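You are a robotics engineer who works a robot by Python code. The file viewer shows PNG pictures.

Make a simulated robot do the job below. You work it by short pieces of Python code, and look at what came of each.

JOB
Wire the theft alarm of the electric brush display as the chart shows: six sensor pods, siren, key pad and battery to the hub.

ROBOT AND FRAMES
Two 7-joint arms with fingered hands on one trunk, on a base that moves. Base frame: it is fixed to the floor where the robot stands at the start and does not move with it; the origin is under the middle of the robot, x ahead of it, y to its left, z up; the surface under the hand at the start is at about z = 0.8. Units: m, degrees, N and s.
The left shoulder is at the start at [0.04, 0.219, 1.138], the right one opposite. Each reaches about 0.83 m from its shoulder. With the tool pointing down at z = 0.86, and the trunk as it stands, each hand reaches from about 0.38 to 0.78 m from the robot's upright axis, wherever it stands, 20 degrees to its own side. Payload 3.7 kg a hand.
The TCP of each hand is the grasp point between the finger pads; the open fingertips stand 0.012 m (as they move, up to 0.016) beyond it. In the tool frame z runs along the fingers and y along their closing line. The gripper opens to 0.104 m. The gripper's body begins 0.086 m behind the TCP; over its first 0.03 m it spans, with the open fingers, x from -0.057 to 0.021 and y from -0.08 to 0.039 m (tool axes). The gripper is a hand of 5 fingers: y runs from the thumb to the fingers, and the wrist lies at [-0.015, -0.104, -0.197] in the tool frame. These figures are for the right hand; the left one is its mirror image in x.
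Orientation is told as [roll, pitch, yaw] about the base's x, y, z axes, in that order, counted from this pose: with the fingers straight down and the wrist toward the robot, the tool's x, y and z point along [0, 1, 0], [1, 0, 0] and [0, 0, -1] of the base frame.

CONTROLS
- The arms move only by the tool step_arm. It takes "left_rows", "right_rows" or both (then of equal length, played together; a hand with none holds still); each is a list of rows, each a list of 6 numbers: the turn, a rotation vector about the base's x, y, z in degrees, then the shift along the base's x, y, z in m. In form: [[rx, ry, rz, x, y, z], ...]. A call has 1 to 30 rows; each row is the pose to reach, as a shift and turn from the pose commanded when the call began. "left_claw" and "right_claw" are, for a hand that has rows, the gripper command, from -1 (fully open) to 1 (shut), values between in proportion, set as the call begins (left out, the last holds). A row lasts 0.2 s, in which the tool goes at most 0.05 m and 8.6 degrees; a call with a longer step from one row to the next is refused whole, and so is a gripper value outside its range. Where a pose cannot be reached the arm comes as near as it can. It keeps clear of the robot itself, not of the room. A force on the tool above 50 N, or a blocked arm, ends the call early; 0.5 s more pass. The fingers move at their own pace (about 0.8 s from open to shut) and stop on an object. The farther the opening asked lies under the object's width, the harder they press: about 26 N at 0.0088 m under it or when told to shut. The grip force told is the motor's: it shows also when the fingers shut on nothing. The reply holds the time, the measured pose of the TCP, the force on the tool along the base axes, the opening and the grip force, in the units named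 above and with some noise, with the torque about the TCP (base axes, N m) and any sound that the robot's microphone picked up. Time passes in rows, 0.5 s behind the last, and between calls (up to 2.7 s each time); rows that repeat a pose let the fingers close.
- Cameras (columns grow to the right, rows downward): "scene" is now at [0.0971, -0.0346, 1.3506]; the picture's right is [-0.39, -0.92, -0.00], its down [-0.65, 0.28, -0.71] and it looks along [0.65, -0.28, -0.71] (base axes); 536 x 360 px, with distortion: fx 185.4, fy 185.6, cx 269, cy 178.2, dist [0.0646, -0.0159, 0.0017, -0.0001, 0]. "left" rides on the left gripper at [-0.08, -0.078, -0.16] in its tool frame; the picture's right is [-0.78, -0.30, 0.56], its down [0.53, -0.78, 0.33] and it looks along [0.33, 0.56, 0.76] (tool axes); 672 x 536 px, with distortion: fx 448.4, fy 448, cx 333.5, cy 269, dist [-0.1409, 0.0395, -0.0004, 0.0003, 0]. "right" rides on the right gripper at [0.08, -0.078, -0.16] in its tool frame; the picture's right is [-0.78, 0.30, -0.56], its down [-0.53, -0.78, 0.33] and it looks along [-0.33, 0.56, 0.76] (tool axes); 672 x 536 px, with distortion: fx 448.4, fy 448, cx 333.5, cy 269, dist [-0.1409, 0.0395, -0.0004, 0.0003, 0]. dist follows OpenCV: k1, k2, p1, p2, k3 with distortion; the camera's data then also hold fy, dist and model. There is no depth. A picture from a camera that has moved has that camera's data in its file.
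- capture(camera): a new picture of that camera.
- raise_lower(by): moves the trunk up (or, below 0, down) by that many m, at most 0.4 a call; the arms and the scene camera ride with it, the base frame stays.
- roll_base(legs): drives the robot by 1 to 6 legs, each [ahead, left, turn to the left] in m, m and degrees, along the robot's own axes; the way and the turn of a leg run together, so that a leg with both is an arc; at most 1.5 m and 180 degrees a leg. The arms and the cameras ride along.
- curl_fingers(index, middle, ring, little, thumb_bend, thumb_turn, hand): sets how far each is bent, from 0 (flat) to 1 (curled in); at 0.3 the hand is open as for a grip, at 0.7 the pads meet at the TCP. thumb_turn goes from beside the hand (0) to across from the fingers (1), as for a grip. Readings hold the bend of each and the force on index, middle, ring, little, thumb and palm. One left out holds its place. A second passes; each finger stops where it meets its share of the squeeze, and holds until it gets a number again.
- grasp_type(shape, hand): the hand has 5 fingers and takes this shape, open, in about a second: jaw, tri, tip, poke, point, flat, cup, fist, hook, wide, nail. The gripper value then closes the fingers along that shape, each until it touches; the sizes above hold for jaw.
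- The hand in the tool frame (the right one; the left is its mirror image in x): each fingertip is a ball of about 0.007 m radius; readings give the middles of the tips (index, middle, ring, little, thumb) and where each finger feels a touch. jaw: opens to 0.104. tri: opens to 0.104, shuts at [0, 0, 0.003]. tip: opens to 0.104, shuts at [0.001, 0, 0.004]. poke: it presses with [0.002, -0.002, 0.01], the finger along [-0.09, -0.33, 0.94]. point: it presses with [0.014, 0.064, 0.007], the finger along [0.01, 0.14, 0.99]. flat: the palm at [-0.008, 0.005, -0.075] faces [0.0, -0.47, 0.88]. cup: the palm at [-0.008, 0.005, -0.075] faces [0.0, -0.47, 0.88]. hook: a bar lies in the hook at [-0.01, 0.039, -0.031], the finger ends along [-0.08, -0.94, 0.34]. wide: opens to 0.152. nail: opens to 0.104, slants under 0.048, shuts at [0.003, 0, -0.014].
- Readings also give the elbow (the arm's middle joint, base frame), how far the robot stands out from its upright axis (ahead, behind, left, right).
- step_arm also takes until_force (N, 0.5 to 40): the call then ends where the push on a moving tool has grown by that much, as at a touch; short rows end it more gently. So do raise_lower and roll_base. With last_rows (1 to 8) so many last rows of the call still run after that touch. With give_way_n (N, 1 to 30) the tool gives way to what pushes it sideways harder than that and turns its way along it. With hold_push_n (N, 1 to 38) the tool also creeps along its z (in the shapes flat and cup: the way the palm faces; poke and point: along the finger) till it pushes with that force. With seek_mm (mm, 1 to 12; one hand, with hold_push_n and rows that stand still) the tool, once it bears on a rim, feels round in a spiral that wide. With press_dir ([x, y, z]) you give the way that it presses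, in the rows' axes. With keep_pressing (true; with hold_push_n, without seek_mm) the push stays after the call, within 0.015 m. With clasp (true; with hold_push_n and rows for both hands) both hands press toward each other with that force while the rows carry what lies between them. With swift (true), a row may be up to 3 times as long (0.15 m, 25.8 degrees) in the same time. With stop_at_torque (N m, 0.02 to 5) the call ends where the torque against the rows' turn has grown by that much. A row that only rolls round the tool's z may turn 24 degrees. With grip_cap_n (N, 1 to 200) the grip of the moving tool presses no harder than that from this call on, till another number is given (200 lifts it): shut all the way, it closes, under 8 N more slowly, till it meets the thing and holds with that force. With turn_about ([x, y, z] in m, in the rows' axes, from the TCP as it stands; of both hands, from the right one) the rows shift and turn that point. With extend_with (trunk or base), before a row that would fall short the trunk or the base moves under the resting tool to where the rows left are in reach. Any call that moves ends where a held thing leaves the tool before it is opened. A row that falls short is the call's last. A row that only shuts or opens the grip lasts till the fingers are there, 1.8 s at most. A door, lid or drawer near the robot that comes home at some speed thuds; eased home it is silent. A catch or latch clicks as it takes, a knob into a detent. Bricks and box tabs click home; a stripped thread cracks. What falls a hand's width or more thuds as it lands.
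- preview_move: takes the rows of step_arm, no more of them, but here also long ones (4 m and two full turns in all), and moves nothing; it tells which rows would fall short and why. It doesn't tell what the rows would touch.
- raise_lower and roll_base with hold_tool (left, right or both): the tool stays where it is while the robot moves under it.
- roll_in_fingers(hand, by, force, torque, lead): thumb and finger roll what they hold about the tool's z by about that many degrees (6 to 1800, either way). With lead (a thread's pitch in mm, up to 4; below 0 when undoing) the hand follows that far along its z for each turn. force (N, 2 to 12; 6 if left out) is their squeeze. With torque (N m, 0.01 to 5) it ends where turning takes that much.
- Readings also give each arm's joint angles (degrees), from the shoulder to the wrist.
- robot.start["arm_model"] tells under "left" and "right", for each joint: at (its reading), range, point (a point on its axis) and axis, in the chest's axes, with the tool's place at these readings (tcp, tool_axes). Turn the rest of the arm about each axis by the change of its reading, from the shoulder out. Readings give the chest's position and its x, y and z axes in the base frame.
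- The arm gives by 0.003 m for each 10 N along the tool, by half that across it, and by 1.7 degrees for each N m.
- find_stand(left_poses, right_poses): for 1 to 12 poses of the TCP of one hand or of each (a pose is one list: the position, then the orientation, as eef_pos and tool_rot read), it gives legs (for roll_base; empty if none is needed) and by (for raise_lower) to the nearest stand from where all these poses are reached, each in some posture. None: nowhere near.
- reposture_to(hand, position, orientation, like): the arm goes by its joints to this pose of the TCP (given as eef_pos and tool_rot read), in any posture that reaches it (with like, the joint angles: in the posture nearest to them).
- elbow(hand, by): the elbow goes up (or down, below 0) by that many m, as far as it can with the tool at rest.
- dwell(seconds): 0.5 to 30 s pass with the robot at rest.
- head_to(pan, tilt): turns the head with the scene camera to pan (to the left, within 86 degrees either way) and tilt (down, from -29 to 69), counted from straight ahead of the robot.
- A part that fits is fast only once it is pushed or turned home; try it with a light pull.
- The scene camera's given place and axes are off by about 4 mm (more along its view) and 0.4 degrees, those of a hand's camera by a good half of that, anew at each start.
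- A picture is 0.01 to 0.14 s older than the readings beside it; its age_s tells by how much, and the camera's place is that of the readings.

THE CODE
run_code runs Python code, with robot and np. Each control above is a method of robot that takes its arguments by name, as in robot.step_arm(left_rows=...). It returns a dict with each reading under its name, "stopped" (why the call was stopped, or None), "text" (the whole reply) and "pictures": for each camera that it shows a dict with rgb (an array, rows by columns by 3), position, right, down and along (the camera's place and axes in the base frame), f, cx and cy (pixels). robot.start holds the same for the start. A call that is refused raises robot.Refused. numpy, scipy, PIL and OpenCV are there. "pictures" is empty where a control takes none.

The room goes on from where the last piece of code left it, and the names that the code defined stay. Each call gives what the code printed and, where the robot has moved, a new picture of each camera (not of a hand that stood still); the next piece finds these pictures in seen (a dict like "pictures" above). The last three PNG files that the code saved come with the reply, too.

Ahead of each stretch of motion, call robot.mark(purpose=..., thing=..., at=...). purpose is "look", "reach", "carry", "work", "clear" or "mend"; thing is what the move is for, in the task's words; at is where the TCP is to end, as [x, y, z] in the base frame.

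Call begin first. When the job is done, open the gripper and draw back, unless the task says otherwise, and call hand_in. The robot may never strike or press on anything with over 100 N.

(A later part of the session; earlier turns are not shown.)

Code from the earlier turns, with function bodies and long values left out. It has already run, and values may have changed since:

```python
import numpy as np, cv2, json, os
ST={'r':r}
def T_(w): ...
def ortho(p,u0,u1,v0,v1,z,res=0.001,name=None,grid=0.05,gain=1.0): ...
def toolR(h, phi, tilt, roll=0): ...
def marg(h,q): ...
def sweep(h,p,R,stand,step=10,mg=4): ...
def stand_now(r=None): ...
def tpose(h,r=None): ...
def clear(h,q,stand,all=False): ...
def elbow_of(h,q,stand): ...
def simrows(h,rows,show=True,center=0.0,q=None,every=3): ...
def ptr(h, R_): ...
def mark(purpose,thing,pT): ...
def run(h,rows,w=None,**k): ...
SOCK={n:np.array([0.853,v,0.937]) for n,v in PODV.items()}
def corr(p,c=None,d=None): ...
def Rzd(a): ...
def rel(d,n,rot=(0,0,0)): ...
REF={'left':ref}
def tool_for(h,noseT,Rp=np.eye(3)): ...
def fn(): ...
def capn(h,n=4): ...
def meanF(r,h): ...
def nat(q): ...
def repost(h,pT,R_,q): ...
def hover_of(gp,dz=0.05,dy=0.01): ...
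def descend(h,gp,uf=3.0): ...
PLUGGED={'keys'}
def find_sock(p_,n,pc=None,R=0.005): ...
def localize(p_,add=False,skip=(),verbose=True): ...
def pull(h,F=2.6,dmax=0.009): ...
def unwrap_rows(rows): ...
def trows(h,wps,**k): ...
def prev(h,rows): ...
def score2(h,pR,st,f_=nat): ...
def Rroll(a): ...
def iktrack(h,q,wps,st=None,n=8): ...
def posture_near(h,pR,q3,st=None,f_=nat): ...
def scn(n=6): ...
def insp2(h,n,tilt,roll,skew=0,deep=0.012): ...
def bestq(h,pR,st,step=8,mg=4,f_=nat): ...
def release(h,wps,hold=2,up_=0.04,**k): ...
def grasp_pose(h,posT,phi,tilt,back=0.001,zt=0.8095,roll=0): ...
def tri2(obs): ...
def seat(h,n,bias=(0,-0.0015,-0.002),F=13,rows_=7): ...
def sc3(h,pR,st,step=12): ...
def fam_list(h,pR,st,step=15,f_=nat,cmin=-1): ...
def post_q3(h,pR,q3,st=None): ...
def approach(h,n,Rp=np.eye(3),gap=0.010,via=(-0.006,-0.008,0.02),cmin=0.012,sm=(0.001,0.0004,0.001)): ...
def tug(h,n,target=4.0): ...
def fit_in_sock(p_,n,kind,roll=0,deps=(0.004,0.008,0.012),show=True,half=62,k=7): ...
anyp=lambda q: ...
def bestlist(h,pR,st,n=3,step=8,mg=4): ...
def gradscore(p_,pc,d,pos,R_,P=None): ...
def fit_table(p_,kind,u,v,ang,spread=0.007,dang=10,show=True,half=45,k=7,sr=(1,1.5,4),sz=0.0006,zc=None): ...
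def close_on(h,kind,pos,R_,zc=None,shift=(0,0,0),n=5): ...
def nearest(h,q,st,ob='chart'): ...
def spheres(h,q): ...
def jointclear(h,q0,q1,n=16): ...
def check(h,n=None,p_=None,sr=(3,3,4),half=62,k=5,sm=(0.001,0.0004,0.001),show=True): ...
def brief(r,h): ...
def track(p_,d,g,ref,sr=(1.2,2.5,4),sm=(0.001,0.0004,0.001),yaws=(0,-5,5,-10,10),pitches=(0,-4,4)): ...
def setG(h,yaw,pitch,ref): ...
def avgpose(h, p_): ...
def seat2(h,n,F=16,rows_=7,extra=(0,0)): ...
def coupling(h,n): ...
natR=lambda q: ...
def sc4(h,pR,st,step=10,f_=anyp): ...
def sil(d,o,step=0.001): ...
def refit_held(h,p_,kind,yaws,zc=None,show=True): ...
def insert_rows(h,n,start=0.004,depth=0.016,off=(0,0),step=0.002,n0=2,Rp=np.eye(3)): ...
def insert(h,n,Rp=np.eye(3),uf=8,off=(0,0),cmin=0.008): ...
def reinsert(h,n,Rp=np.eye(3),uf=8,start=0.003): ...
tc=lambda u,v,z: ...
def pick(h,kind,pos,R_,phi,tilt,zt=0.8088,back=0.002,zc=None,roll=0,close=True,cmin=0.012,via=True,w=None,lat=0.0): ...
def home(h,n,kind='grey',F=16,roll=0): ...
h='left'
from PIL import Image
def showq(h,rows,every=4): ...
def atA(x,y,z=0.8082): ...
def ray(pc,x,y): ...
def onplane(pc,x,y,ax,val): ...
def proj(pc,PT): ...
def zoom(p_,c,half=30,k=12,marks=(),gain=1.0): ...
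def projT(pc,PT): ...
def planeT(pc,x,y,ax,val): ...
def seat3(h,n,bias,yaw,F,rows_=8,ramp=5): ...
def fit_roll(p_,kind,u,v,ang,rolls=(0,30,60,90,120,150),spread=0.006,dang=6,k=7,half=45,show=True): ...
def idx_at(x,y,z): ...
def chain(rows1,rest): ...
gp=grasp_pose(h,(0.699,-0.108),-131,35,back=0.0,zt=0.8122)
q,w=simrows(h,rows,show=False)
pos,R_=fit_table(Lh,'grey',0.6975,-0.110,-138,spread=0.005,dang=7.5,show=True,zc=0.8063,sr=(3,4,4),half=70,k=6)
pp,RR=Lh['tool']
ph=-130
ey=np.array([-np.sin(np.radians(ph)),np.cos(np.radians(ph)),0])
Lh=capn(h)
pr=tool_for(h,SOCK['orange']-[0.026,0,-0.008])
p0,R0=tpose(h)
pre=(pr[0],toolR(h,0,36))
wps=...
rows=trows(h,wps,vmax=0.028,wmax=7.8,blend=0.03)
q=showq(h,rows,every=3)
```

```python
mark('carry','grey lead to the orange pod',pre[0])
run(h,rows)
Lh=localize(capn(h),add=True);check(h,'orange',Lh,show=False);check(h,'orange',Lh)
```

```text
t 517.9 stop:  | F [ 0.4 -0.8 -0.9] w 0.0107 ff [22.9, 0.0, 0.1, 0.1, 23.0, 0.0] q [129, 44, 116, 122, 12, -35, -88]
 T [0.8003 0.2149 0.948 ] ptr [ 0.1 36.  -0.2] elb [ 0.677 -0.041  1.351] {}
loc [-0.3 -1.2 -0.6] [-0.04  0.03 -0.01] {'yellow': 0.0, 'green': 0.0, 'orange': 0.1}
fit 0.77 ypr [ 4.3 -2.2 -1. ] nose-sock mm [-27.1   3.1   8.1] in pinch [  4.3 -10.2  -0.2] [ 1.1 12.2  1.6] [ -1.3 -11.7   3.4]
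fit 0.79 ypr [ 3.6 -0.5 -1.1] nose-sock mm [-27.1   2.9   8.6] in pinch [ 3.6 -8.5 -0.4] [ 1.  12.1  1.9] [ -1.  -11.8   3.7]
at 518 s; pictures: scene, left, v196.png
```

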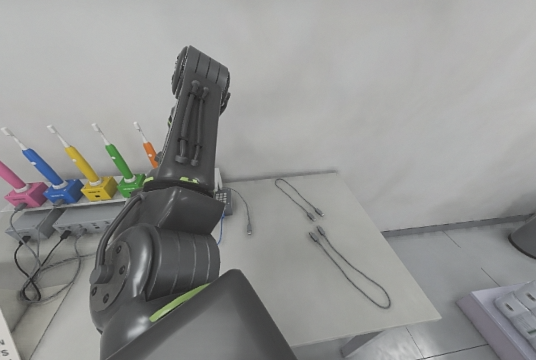

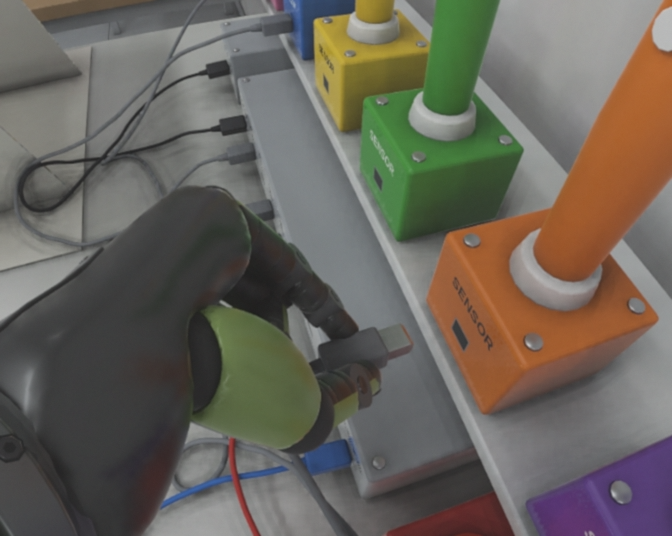

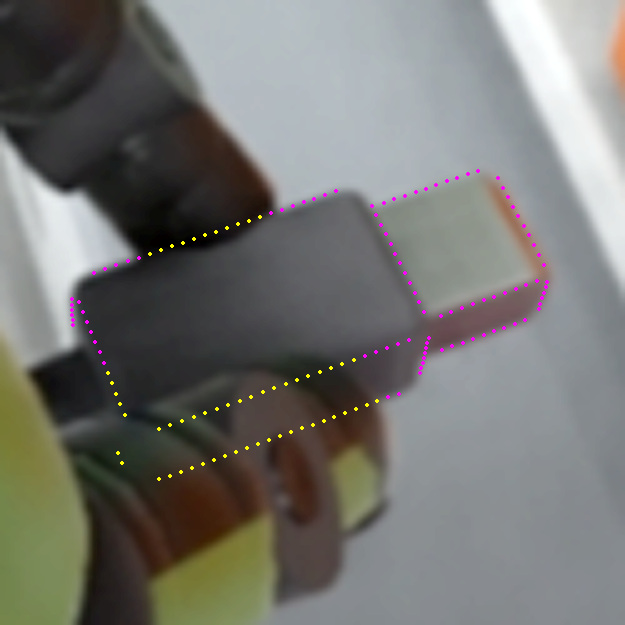

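```python
Lh=approach(h,'orange',Rp=Rzd(1),gap=0.009,via=None)
pr=tool_for(h,SOCK['orange']+[0.014,0,0]);q2,_=iktrack(h,np.array(ST['r']['left_joint angles']),[pr]);print(clear(h,q2,stand_now(),True))
```

```text
sim [125.  46. 119. 118.  13. -36. -90.] (0.048, 'pod_orange') end [124.  45. 119. 114.  14. -31. -90.] {'pod_orange': 0.024, 'br_orange': 0.043, 'br_purple': 0.043}
 t 519.1 stop:  | F [ 0.5  0.5 -0.4] w 0.0107 ff [23.3, 0.0, 0.1, 0.1, 23.5, 0.0] q [126, 46, 118, 118, 12, -36, -89]
 T [0.8192 0.2131 0.9394] ptr [-2.8 36.6  1.1] elb [ 0.683 -0.042  1.338] {'pod_orange': 0.047}
loc [ 0.7 -0.4 -0.4] [-0.03 -0.01 -0.04] {'green': 0.2, 'orange': 0.1}
fit 0.75 ypr [-1.7  0.9  0.9] nose-sock mm [-9.2 -1.7  0.3] in pinch [ 1.  -7.8  0. ] [ 0.9 12.1  1.9] [ -1.  -12.5   2.8]
{'pod_orange': 0.023, 'br_orange': 0.041, 'pod_purple': 0.049, 'br_purple': 0.038}
at 519 s; pictures: scene, left, v197.png
```

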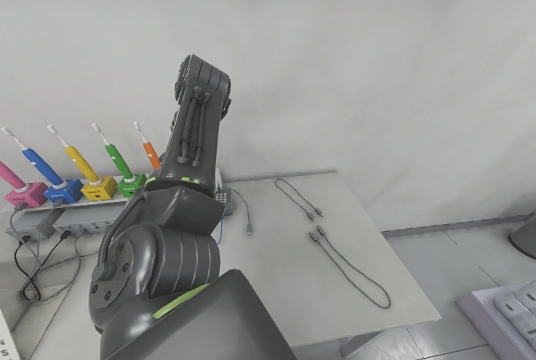

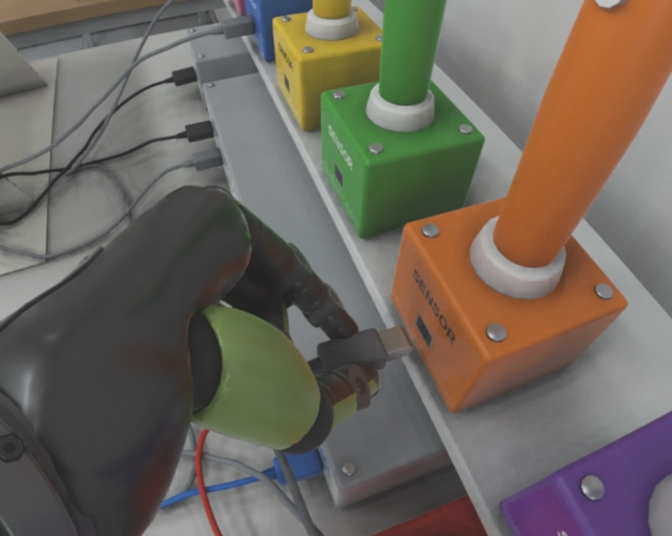

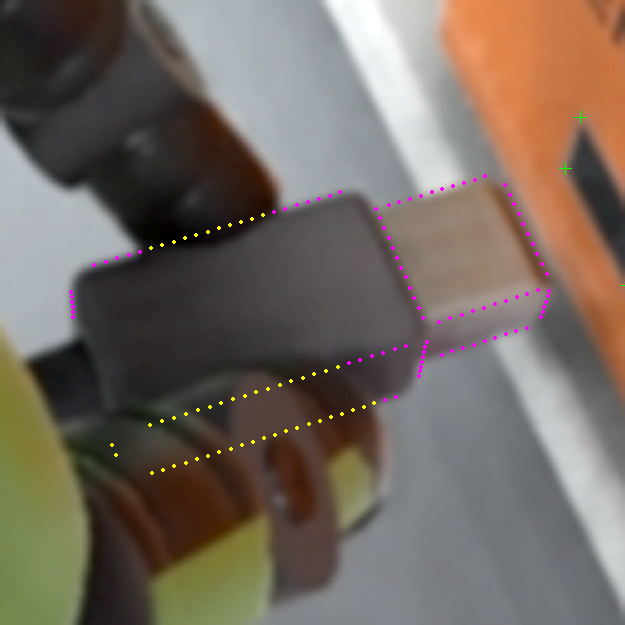

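```python
Lh=insert(h,'orange',Rp=Rzd(-0.5),off=(-0.0006,0.0011))
```

```text
sim [125.  45. 119. 113.  14. -28. -90.] (0.022, 'pod_orange') 12
 t 522.4 stop: stopped in row 12 (left hand): the force on the tool changed by as muc | F [-3.2  2.3  0.6] w 0.0107 ff [24.6, 0.0, 0.1, 0.0, 23.3, 0.0] q [126, 45, 118, 114, 13, -29, -90]
 T [0.8362 0.213  0.9416] ptr [-1.4 35.6  0. ] elb [ 0.68  -0.044  1.342] {'pod_orange': 0.029, 'br_orange': 0.047, 'br_purple': 0.045}
fit 0.56 ypr [-2.6 -2.4 -0.6] nose-sock mm [ 6.2  0.2 -0.2] in pinch [ -1.2 -10.   -0.8] [ 0.4 11.8  3.2] [ -1.5 -12.8   4.4]
at 522 s; pictures: scene, left, v198.png
```

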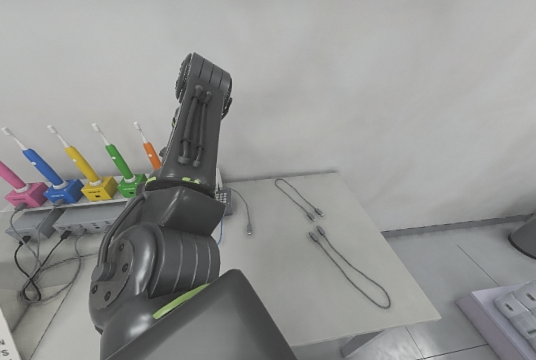

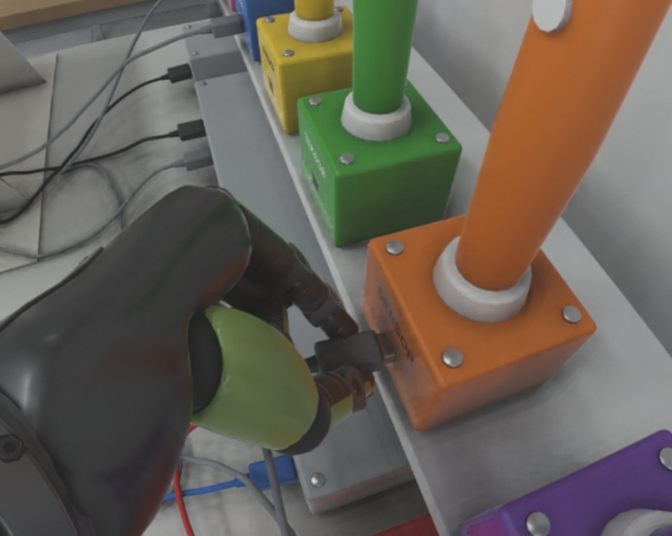

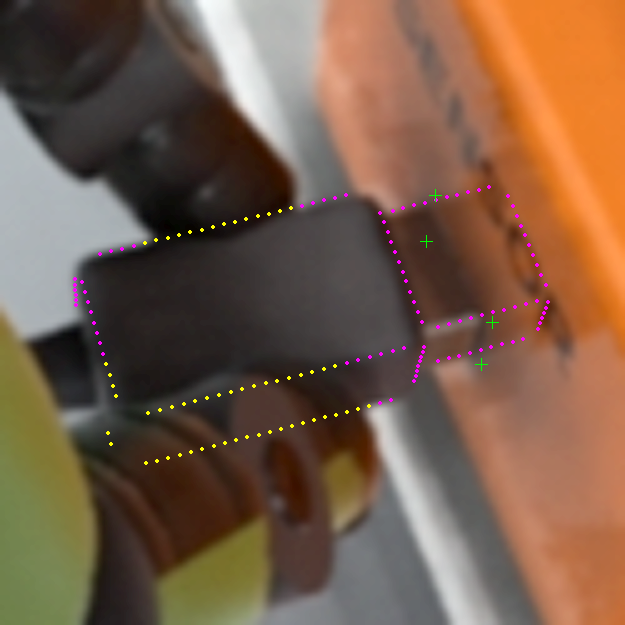

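```python
def home2(h,n,bias,F=16,kind='grey',cu=0.00083):
    r=seat3(h,n,bias,0,F,rows_=8,ramp=4)
    if 'snap' in r['text']:
        f=T_(r[h+'_force'])*0.6+meanF(r,h)*0.4
        d=np.array([-(4.0-f[0])*cu,np.clip(f[1]*0.0011+0.002,0,0.009),np.clip((f[2]+0.5)*0.0004,-0.001,0.002)])
        rows=rel(d,5);rows+=[rows[-1]]*2;r=run(h,rows);fm=T_(r[h+'_force'])*0.6+meanF(r,h)*0.4;print('tug',d.round(4),fm.round(1))
        if fm[0]<2.8:
            d=np.array([-(4.2-fm[0])*0.0008,0.0005,0]);rows=rel(d,3);rows+=[rows[-1]]*2;r=run(h,rows);print('tug2',d.round(4),meanF(r,h).round(1))
    p_=localize(capn(h),skip=(n,));fit_in_sock(p_,n,kind,0,k=5);return p_
Lh=home2(h,'orange',(0,-0.004,-0.0015))
```

```text
t 524.2 stop:  | F [-14.6   3.5   4. ] w 0.0109 ff [27.6, 0.1, 0.0, 0.0, 24.8, 0.0] q [124, 44, 119, 112, 15, -26, -90]
   > heard: snap
 T [0.8411 0.213  0.9419] ptr [-0.6 35.3  0. ] elb [ 0.683 -0.052  1.34 ] {'pod_orange': 0.023, 'br_orange': 0.041, 'br_purple': 0.036}
meanF [-11.7192   3.7465   3.21  ] M [0.0385 0.0108 0.12  ]
 t 525.7 stop:  | F [ 1.7 -2.3  1.7] w 0.0107 ff [23.2, 0.1, 0.1, 0.0, 25.1, 0.0] q [125, 45, 118, 114, 13, -29, -89]
 T [0.8397 0.2122 0.9414] ptr [-1.5 35.5  0. ] elb [ 0.681 -0.044  1.338] {'pod_orange': 0.025, 'br_orange': 0.043, 'br_purple': 0.041}
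tug [-0.0145  0.006   0.0017] [ 1.1 -2.1  1.5]
 t 526.8 stop:  | F [ 5.7 -2.1 -0.8] w 0.0104 ff [22.8, 0.0, 0.0, 0.1, 24.8, 0.1] q [125, 45, 118, 114, 13, -29, -89]
 T [0.839  0.2126 0.9415] ptr [-1.7 35.8  0.1] elb [ 0.682 -0.045  1.341] {'pod_orange': 0.026, 'br_orange': 0.044, 'br_purple': 0.043}
tug2 [-0.0025  0.0005  0.    ] [ 4.  -2.7 -0. ]
no sockets seen
insock 0.55 ypr [-3.3  4.5 -1.5] nose-sock [10.7 -1.2 -0. ] gap mm 1.3
at 527 s; pictures: scene, v199.png
```

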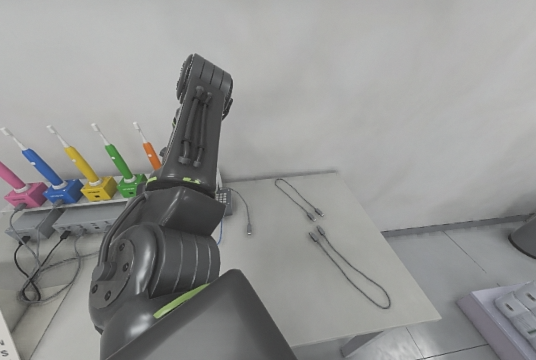

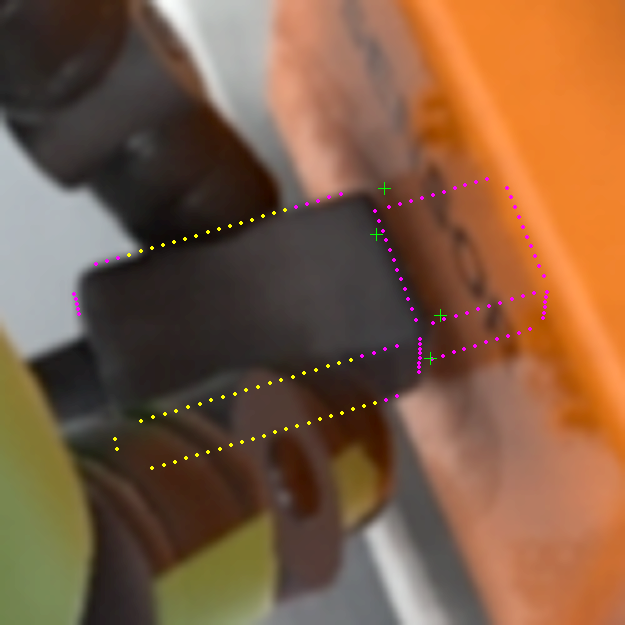

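```python
PLUGGED.add('orange')
S=scn(10)
ortho(S,0.62,0.98,-0.22,0.08,0.806,0.00036,fn(),grid=0.02)
```

```text
at 527 s; pictures: v200.png
```

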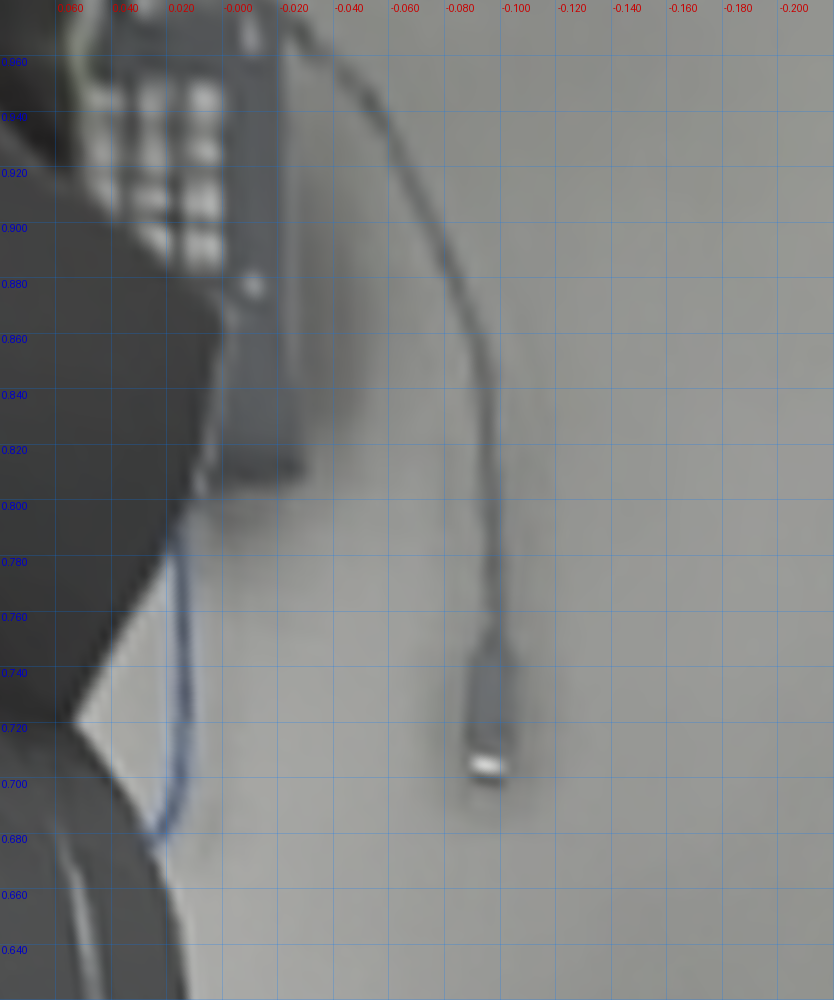

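```python
end=(np.array([0.752,-0.025,0.965]),toolR(h,-14,26))
wps=[(np.array([0.785,0.175,0.992]),toolR(h,0,32)),(np.array([0.765,0.08,0.99]),toolR(h,0,26)),end]
rows=release(h,wps,vmax=0.035,wmax=8.2,blend=0.03,up_=0.04);print(len(rows),prev(h,rows))
mark('reach','other plug of the grey lead in the orange pod',(0.722,-0.099,0.814))
run(h,rows,w=0.027)
Lh=localize(capn(h))
Image.fromarray(Lh['rgb']).resize((1344,1072),Image.LANCZOS).save(fn())
```

```text
sim [119.  -3. 136. 134.  28. -12. -83.] (0.026, 'pod_orange') 13
13 every row is in reach
 t 532.0 stop:  | F [-0.5  0.3 -0.2] w 0.0293 ff [0.0, 0.0, 0.0, 0.1, 0.0, 0.0] q [119, -2, 136, 135, 25, -14, -81]
 T [ 0.7489 -0.0201  0.9648] ptr [-13.9  25.9   0.2] elb [ 0.532 -0.254  1.367] {}
no sockets seen
at 532 s; pictures: scene, left, v201.png
```

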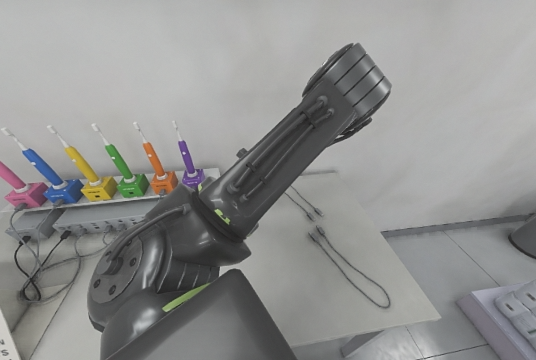

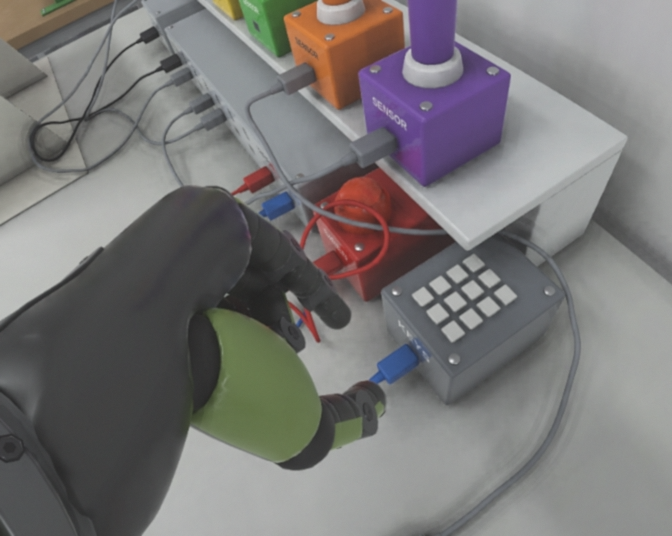

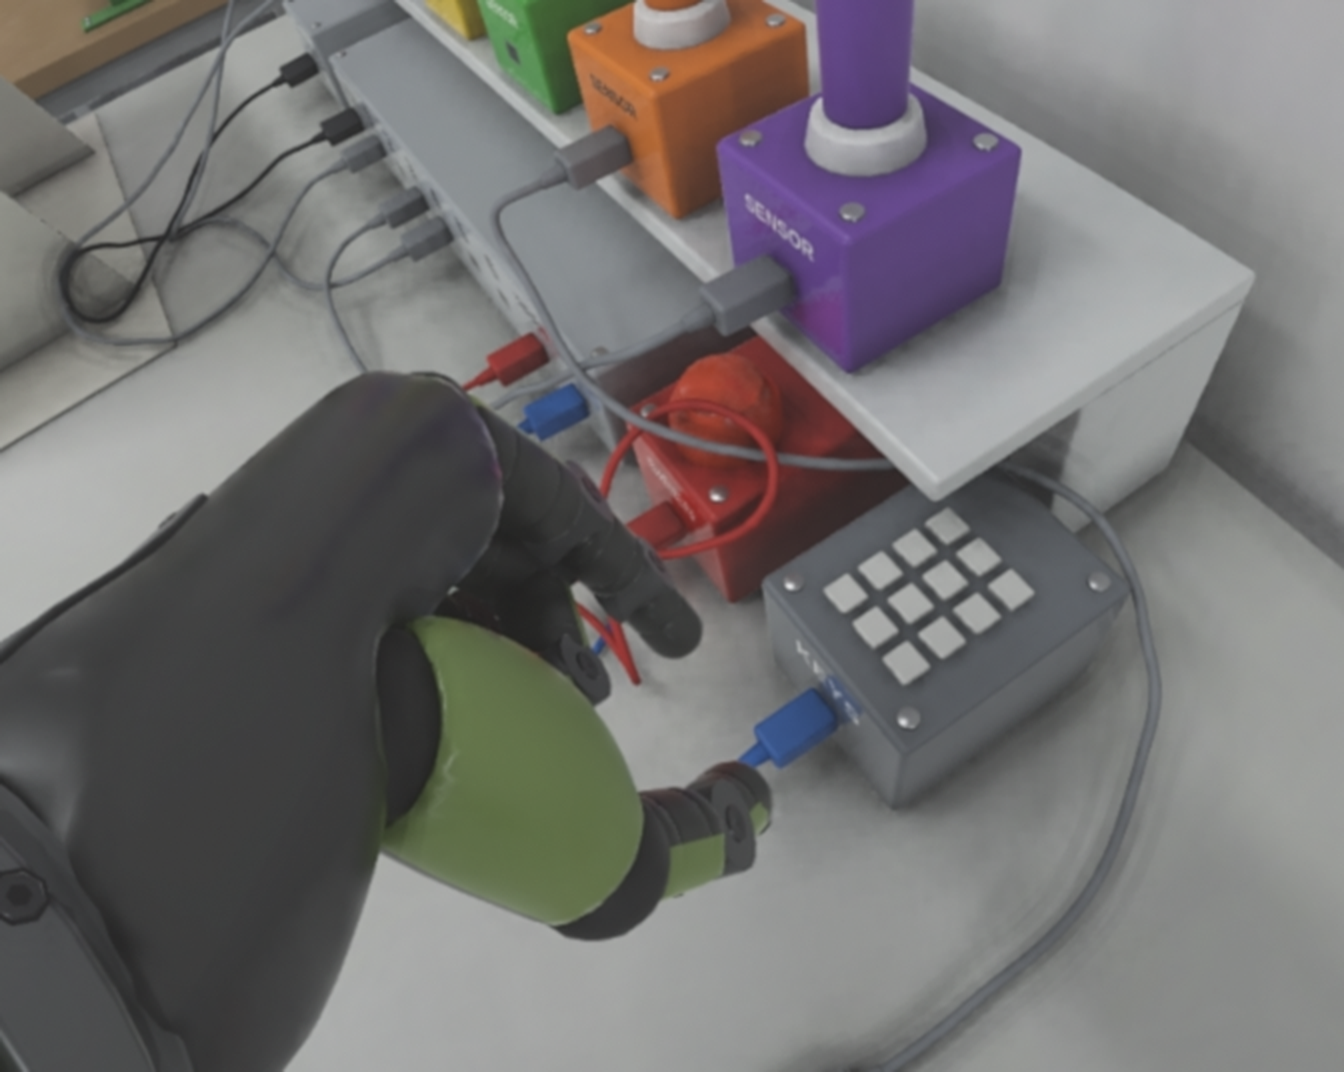

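```python
gp=grasp_pose(h,(0.721,-0.099),-182,27);hv=hover_of(gp,dz=0.05,dy=0.015);print(hv[0].round(3))
rows=trows(h,[(np.array([0.76,-0.105,0.925]),toolR(h,-75,25)),(np.array([0.755,-0.11,0.885]),toolR(h,-135,25)),hv],vmax=0.03,wmax=8.2,blend=0.03);print(len(rows))
q=showq(h,rows,every=3)
for q in sweep(h,*gp,stand_now(),10,mg=2):
    if q[5]<0 and q[1]<50 and q[0]>30:print('  ',q.round().astype(int),elbow_of(h,q,stand_now()).round(2),marg(h,q).round(),clear(h,q,stand_now(),True))
```

```text
[ 0.747 -0.085  0.857]
23
0 [ 0.749 -0.023  0.964] [119.  -2. 136. 136.  24. -15. -82.] 0.0 elb [ 0.53 -0.25  1.37] {}
3 [ 0.754 -0.054  0.95 ] [119.   5. 139. 138.  10. -36. -88.] 0.0 elb [ 0.56 -0.23  1.37] {}
6 [ 0.758 -0.087  0.935] [117.  11. 137. 137.  -8. -53. -95.] 0.0 elb [ 0.59 -0.21  1.35] {}
9 [ 0.76  -0.107  0.92 ] [ 112.   18.  133.  131.  -29.  -67. -103.] 0.0 elb [ 0.62 -0.19  1.32] {}
12 [ 0.758 -0.109  0.904] [ 106.   24.  129.  120.  -48.  -78. -111.] 0.0 elb [ 0.65 -0.18  1.29] {}
15 [ 0.756 -0.11   0.888] [ 100.   27.  127.  106.  -63.  -86. -117.] 0.0 elb [ 0.66 -0.17  1.26] {}
18 [ 0.752 -0.098  0.873] [  92.   30.  126.   91.  -76.  -94. -123.] 0.0 elb [ 0.67 -0.15  1.22] {'shelf': 0.048, 'row': 0.048, 'pod_purple': 0.037, 'br_purple': 0.032}
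21 [ 0.748 -0.087  0.86 ] [  86.   31.  126.   77.  -86. -100. -130.] 0.0 elb [ 0.67 -0.15  1.19] {'shelf': 0.037, 'row': 0.038, 'pod_purple': 0.022, 'br_purple': 0.022}
22 [ 0.748 -0.086  0.859] [  85.   31.  126.   76.  -87. -100. -131.] 0.0 elb [ 0.67 -0.15  1.19] {'shelf': 0.037, 'row': 0.037, 'pod_purple': 0.022, 'br_purple': 0.024}
(0.02, 'br_purple') every row is in reach
   [  89   37  143   77  -98  -84 -133] [ 0.68 -0.12  1.2 ] 4.0 {'table': 0.037, 'shelf': 0.016, 'row': 0.012, 'pod_purple': 0.019, 'br_purple': 0.044}
   [  84   32  137   77  -90  -90 -133] [ 0.67 -0.14  1.18] 10.0 {'table': 0.037, 'shelf': 0.016, 'row': 0.012, 'pod_purple': 0.019, 'br_purple': 0.044}
   [  80   28  132   77  -82  -97 -133] [ 0.66 -0.16  1.16] 15.0 {'table': 0.037, 'shelf': 0.016, 'row': 0.012, 'pod_purple': 0.019, 'br_purple': 0.044}
   [  74   24  126   77  -75 -103 -131] [ 0.65 -0.17  1.14] 12.0 {'table': 0.037, 'shelf': 0.016, 'row': 0.012, 'pod_purple': 0.019, 'br_purple': 0.044}
   [  69   21  120   77  -66 -109 -129] [ 0.63 -0.17  1.11] 6.0 {'table': 0.037, 'shelf': 0.016, 'row': 0.012, 'pod_purple': 0.019, 'br_purple': 0.044}
at 532 s; pictures: scene
```

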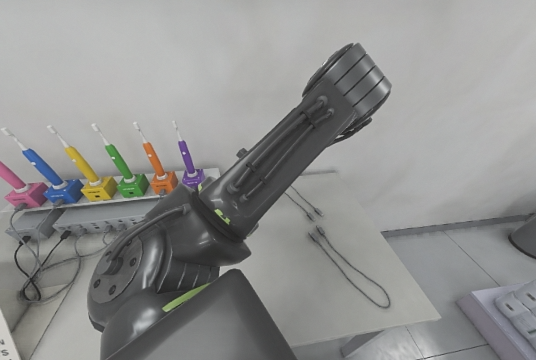

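```python
gp=grasp_pose(h,(0.721,-0.099),-182,24);hv=(gp[0]+[0.008,0.008,0.04],gp[1]);print(hv[0].round(3))
rows=trows(h,[(np.array([0.755,-0.11,0.925]),toolR(h,-75,24)),(np.array([0.735,-0.125,0.88]),toolR(h,-140,23)),hv],vmax=0.03,wmax=8.2,blend=0.03);print(len(rows))
q=showq(h,rows,every=4)
q2,_=iktrack(h,q,[gp]);print(q2.round(),clear(h,q2,stand_now(),True))
```

```text
[ 0.731 -0.091  0.853]
23
0 [ 0.749 -0.023  0.964] [119.  -2. 136. 136.  24. -15. -82.] 0.0 elb [ 0.53 -0.25  1.37] {}
4 [ 0.752 -0.067  0.945] [119.   6. 139. 139.   5. -42. -90.] 0.0 elb [ 0.57 -0.23  1.36] {}
8 [ 0.755 -0.111  0.925] [ 114.   13.  136.  134.  -20.  -61. -101.] 0.0 elb [ 0.6  -0.21  1.34] {}
12 [ 0.745 -0.119  0.903] [ 106.   21.  130.  123.  -45.  -77. -112.] 0.0 elb [ 0.64 -0.19  1.29] {}
16 [ 0.736 -0.123  0.881] [  98.   23.  128.  108.  -64.  -88. -122.] 0.0 elb [ 0.65 -0.19  1.25] {}
20 [ 0.733 -0.098  0.86 ] [  88.   27.  126.   88.  -80.  -97. -133.] 0.0 elb [ 0.66 -0.17  1.2 ] {'row': 0.044, 'pod_purple': 0.035, 'br_purple': 0.04}
22 [ 0.732 -0.092  0.855] [  85.   27.  125.   83.  -84.  -99. -136.] 0.0 elb [ 0.66 -0.17  1.19] {'shelf': 0.046, 'row': 0.04, 'pod_purple': 0.031, 'br_purple': 0.037}
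(0.031, 'pod_purple') every row is in reach
[  80.   27.  131.   80.  -80.  -96. -136.] {'table': 0.037, 'shelf': 0.022, 'row': 0.016, 'pod_purple': 0.023, 'br_purple': 0.048}
at 532 s; pictures: scene
```

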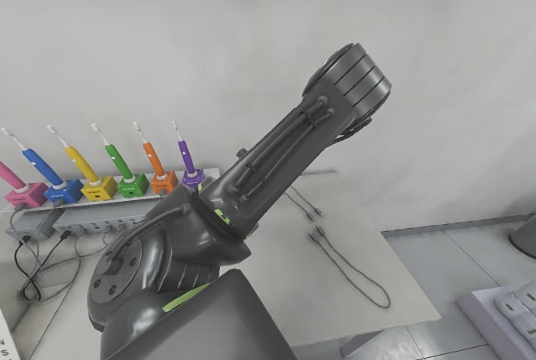

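```python
run(h,rows,w=0.032)
Lh=localize(capn(h))
ortho(corr(Lh),0.66,0.78,-0.16,-0.04,0.806,0.0002,fn(),grid=0.01)
pos,R_=fit_roll(Lh,'grey',0.721,-0.099,-182,rolls=(0,90),spread=0.008,dang=9)
```

```text
t 537.7 stop:  | F [-0.3  0.6 -0.9] w 0.0312 ff [0.0, 0.0, 0.0, 0.1, 0.0, 0.0] q [86, 27, 126, 83, -85, -98, -136]
 T [ 0.7335 -0.0966  0.8525] ptr [177.7  23.9   0.1] elb [ 0.66  -0.166  1.195] {'shelf': 0.046, 'row': 0.04, 'pod_purple': 0.03, 'br_purple': 0.038}
no sockets seen
0 [ 0.7203 -0.1004  0.8048] [177.2  -2.2  -1.5] 4.06 0.6
90 [ 0.7202 -0.0975  0.8076] [178.6  -5.1  95.1] 3.34 0.5
at 538 s; pictures: scene, left, v202.png, v203.png
```

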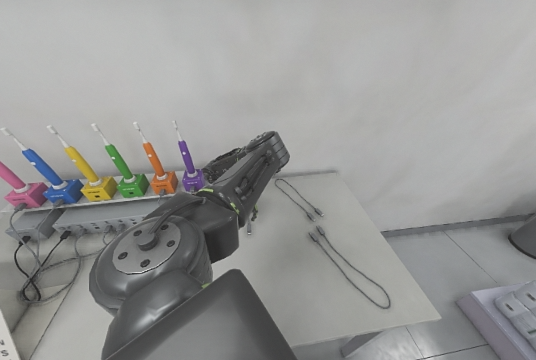

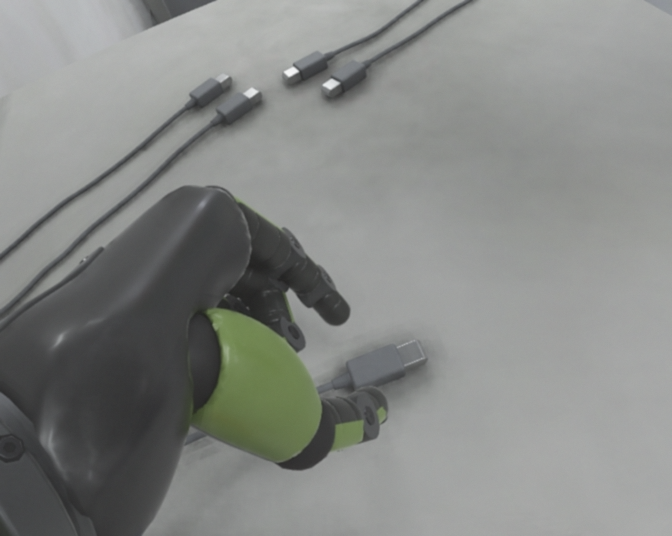

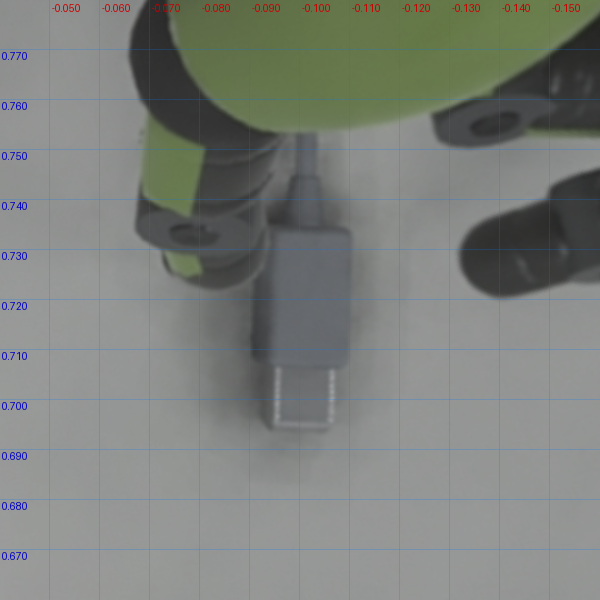

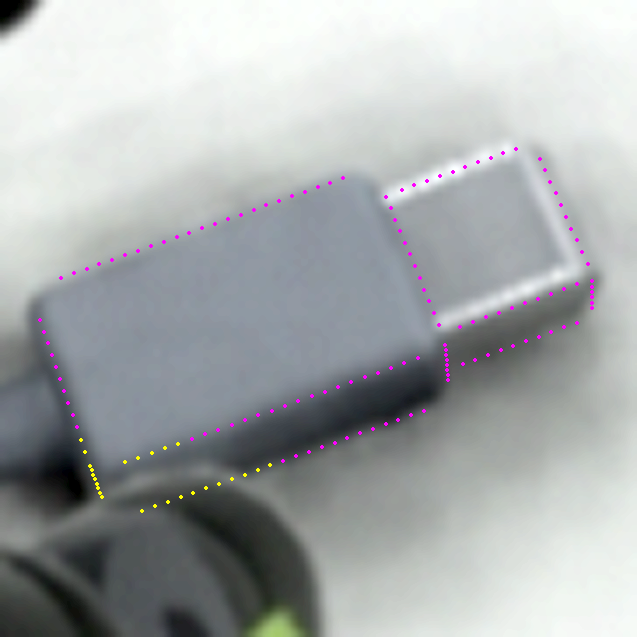

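```python
pos,R_=fit_table(Lh,'grey',0.7203,-0.1008,177.5,0.002,2.5,show=False)
pos,R_=pick(h,'grey',pos,R_,177.5,25.5,back=0.002,w=0.029);print(REF[h])
```

```text
plug [ 0.7197 -0.0999  0.8063] [177.8   0.1  -0.6] 4.15 0.66
sim [  80.   28.  132.   77.  -82.  -95. -134.] (0.013, 'row')
 t 540.0 stop:  | F [ 0.4 -0.1 -0.5] w 0.0287 ff [0.1, 0.0, 0.0, 0.1, 0.0, 0.0] q [80, 28, 132, 77, -82, -96, -134]
 T [ 0.7247 -0.0988  0.8137] ptr [177.7  25.6  -0.1] elb [ 0.659 -0.161  1.164] {'table': 0.038, 'shelf': 0.017, 'row': 0.015, 'pod_purple': 0.019, 'br_purple': 0.044}
plug [ 0.7206 -0.1018  0.8059] [177.2   0.3  -1. ] 4.03 0.61
tips in plug [[-1.2, 19.3, 4.7], [-1.6, -22.6, 4.7]]
 t 542.1 stop:  | F [-0.2 -0.2 -0.8] w 0.0128 ff [23.4, 0.1, 0.1, 0.1, 23.5, 0.0] q [80, 28, 132, 78, -82, -96, -134]
 T [ 0.7247 -0.0985  0.8137] ptr [177.7  25.6  -0.2] elb [ 0.659 -0.161  1.164] {'table': 0.038, 'shelf': 0.017, 'row': 0.014, 'pod_purple': 0.019, 'br_purple': 0.044}
held [ 0.7218 -0.1017  0.8071] [174.5  -1.1  -0.1] 0.57 ref [-0.7 -0.4  5.1] [-3.2  1.4  0.2]
[-0.0007 -0.0004  0.0051]
at 542 s; pictures: scene, left, v204.png
```

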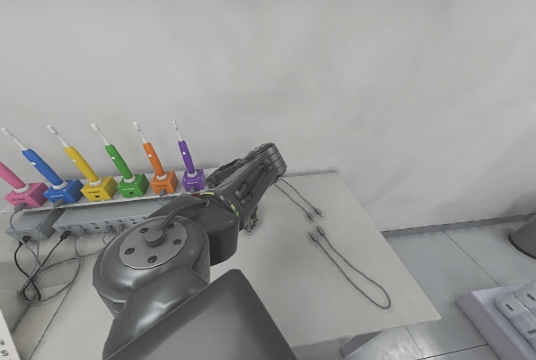

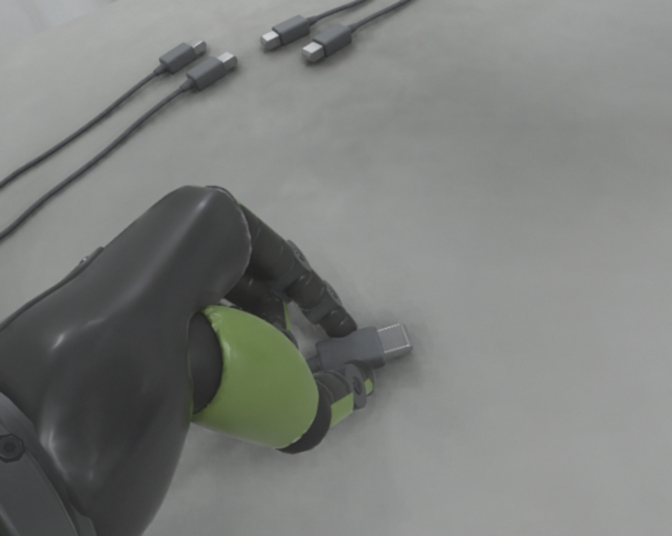

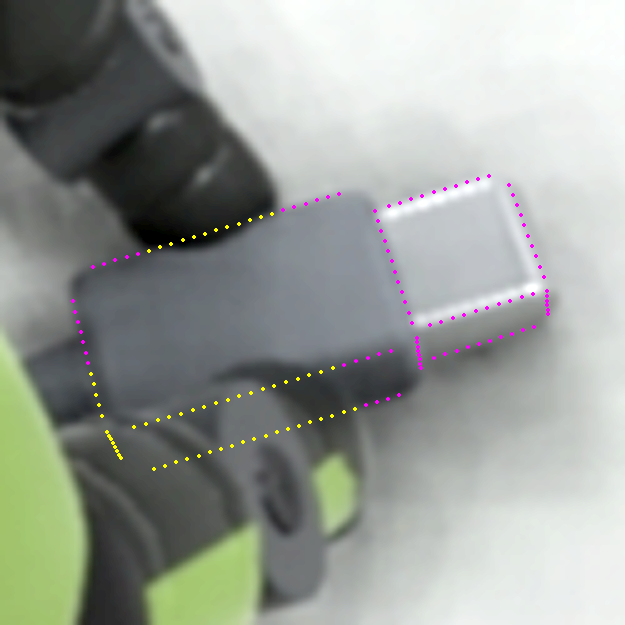

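```python
REF[h]=np.array([-0.0008,0,0.0045])
p0,R0=tpose(h)
end=(np.array([0.738,0.335,0.88]),toolR(h,0,26))
wps=[(p0+[0.0,-0.012,0.045],Rzd(4)@R0),(np.array([0.74,-0.125,0.905]),toolR(h,-130,23)),(np.array([0.765,-0.09,0.945]),toolR(h,-60,22)),(np.array([0.76,0.01,0.968]),toolR(h,-10,22))]
wps2=[(np.array([0.75,0.11,0.978]),toolR(h,4,22)),(np.array([0.738,0.23,0.972]),toolR(h,3,24)),(np.array([0.733,0.32,0.93]),toolR(h,0,26)),end]
rows=trows(h,wps+wps2,vmax=0.036,wmax=8.4,blend=0.03);print(len(rows))
q=showq(h,rows,every=4)
```

```text
34
0 [ 0.725 -0.1    0.822] [  82.   27.  131.   80.  -82.  -96. -134.] 0.0 elb [ 0.66 -0.16  1.17] {'table': 0.046, 'shelf': 0.025, 'row': 0.021, 'pod_purple': 0.023, 'br_purple': 0.046}
4 [ 0.733 -0.116  0.882] [  95.   25.  126.  101.  -72.  -92. -125.] 0.0 elb [ 0.66 -0.18  1.24] {}
8 [ 0.744 -0.119  0.91 ] [ 105.   21.  127.  119.  -54.  -81. -115.] 0.0 elb [ 0.64 -0.19  1.29] {}
12 [ 0.756 -0.102  0.928] [ 113.   16.  130.  132.  -32.  -67. -104.] 0.0 elb [ 0.62 -0.2   1.33] {}
16 [ 0.765 -0.08   0.947] [118.   7. 135. 136.  -8. -43. -90.] 0.0 elb [ 0.57 -0.23  1.36] {}
20 [ 0.762 -0.015  0.962] [120.   3. 133. 134.   9. -18. -80.] 0.0 elb [ 0.56 -0.23  1.37] {}
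24 [0.752 0.1   0.976] [122.  15. 122. 132.  13.  -7. -78.] 0.0 elb [ 0.6  -0.18  1.38] {}
28 [0.739 0.239 0.967] [133.  41. 105. 128.  -1. -25. -84.] 0.0 elb [ 0.67 -0.04  1.38] {}
32 [0.738 0.335 0.888] [136.  66. 101. 111.  -7. -35. -87.] 0.0 elb [0.69 0.07 1.3 ] {}
33 [0.739 0.337 0.88 ] [135.  68. 102. 109.  -6. -35. -89.] 0.0 elb [0.69 0.08 1.29] {}
(0.021, 'row') every row is in reach
at 542 s; pictures: scene
```

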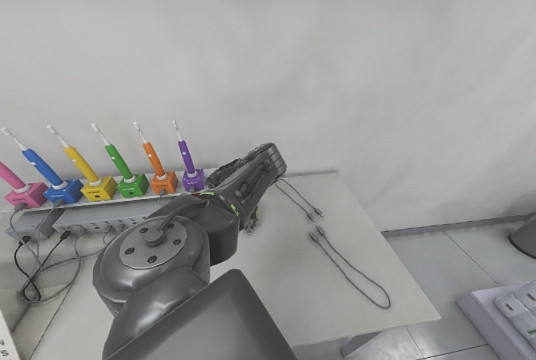

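```python
rows=trows(h,wps+[(np.array([0.752,0.07,0.976]),toolR(h,0,22))],vmax=0.034,wmax=8.3,blend=0.03);print(len(rows),prev(h,rows))
mark('carry','grey lead from the orange pod to HUB 5',tool_for(h,SOCK['h5']-[0.01,0,0])[0])
run(h,rows)
Lh=localize(capn(h));check(h,None,Lh)
```

```text
25 every row is in reach
 t 548.2 stop:  | F [0.7 0.4 0.6] w 0.0125 ff [22.6, 0.0, 0.0, 0.1, 22.7, 0.0] q [121, 10, 125, 132, 11, -6, -74]
 T [0.7505 0.0699 0.974 ] ptr [-0.3 22.   0. ] elb [ 0.583 -0.207  1.372] {}
loc [-0.4 -0.3 -0.7] [-0.05  0.04  0.02] {'green': 0.2}
fit 0.69 ypr [-1.5 -3.2 -0.5] nose-sock mm [0.7807 0.0705 0.9684] in pinch [-1.2  2.8 -0.4] [-0.6 11.8  2.3] [ -0.3 -12.2   3.2]
at 548 s; pictures: scene, left, v205.png
```

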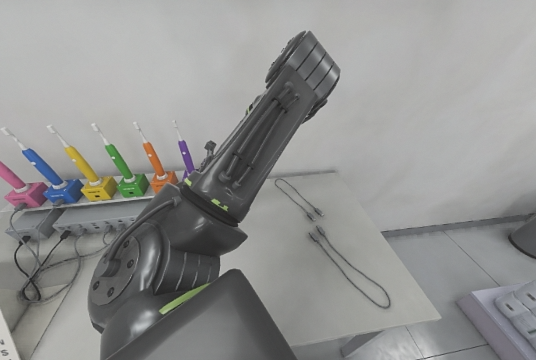

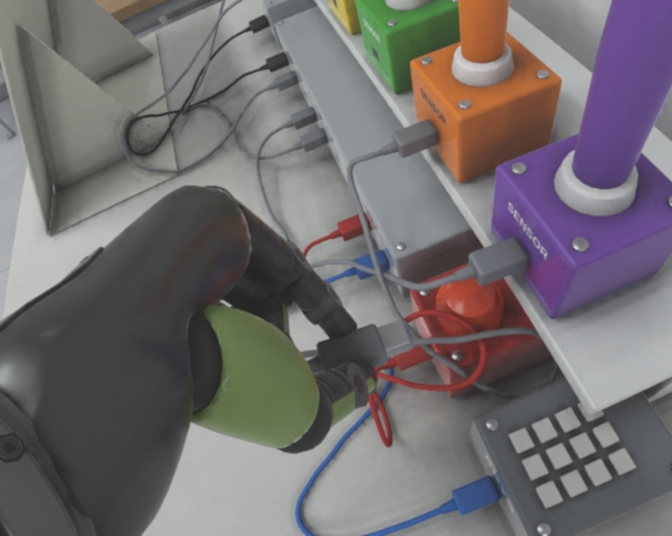

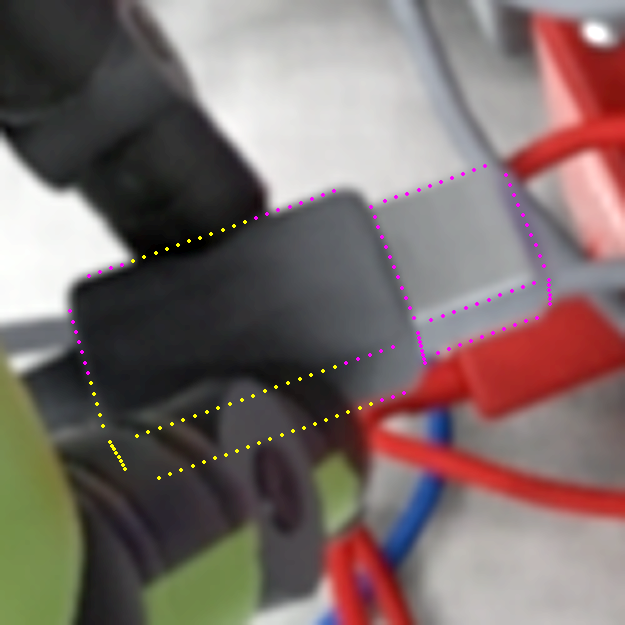

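```python
REF[h]=np.array([-0.0006,0,0.0035])
rows=trows(h,[(np.array([0.742,0.15,0.978]),toolR(h,3,22)),(np.array([0.733,0.24,0.972]),toolR(h,3,24)),(np.array([0.73,0.32,0.93]),toolR(h,0,25)),(np.array([0.738,0.335,0.875]),toolR(h,0,25))],vmax=0.026,wmax=8,blend=0.03);print(len(rows),prev(h,rows))
run(h,rows)
Lh=localize(capn(h),add=True);check(h,'h5',Lh)
```

```text
15 every row is in reach
 t 552.3 stop:  | F [ 0.3  0.6 -0.2] w 0.0125 ff [23.2, 0.0, 0.0, 0.0, 23.2, 0.0] q [133, 68, 104, 108, -5, -33, -89]
 T [0.739  0.3365 0.8739] ptr [ 0.4 24.9 -0.2] elb [0.689 0.076 1.294] {}
loc [ 0.5 -0.7  0.5] [-0.06 -0.03 -0.02] {'yellow': 0.4, 'h2': 0.7, 'h5': 0.0, 'h6': 0.1}
fit 0.67 ypr [ 1.4  0.9 -0.4] nose-sock mm [-34.3   1.4  41.6] in pinch [ 1.   4.  -0.3] [-0.7 12.1  1.6] [ -1.3 -11.9   2.6]
at 553 s; pictures: scene, left, v206.png
```

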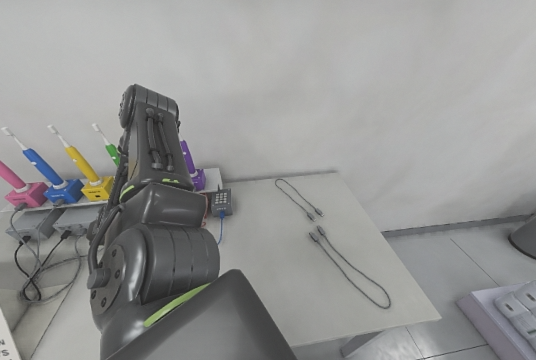

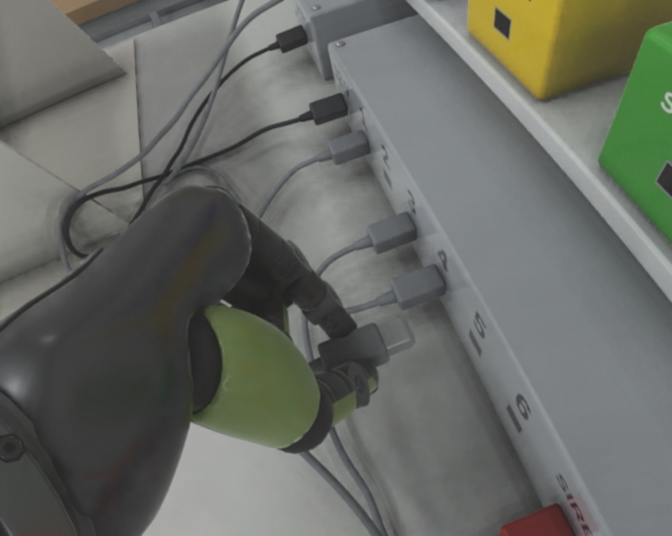

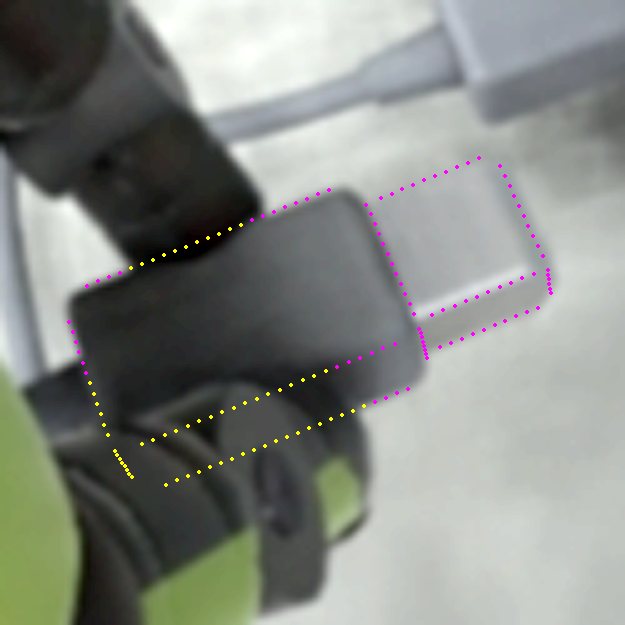

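```python
REF[h]=np.array([-0.0009,0,0.0028])
Lh=approach(h,'h5',gap=0.011,via=(-0.006,0,0.012))
```

```text
sim [ 127.   73.  115.   99.    4.  -30. -100.] (0.041, 'row') end [ 126.   73.  117.   95.    7.  -26. -103.] {'row': 0.018}
 t 555.4 stop:  | F [ 0.3 -0.4 -0.5] w 0.0124 ff [23.7, 0.1, 0.0, 0.0, 23.7, 0.0] q [127, 73, 115, 100, 4, -30, -99]
 T [0.763  0.3334 0.8346] ptr [-1.2 24.1  0.2] elb [0.688 0.089 1.266] {'row': 0.042}
loc [ 0.   0.3 -0.4] [-0.   -0.01  0.01] {'green': 0.0, 'h6': 0.1}
fit 0.64 ypr [-3.5  1.1 -0.1] nose-sock mm [-10.7  -3.8   3.2] in pinch [-2.3  5.1 -0.1] [-0.8 12.3  1.2] [ -1.8 -12.3   1.7]
at 555 s; pictures: scene, left, v207.png
```

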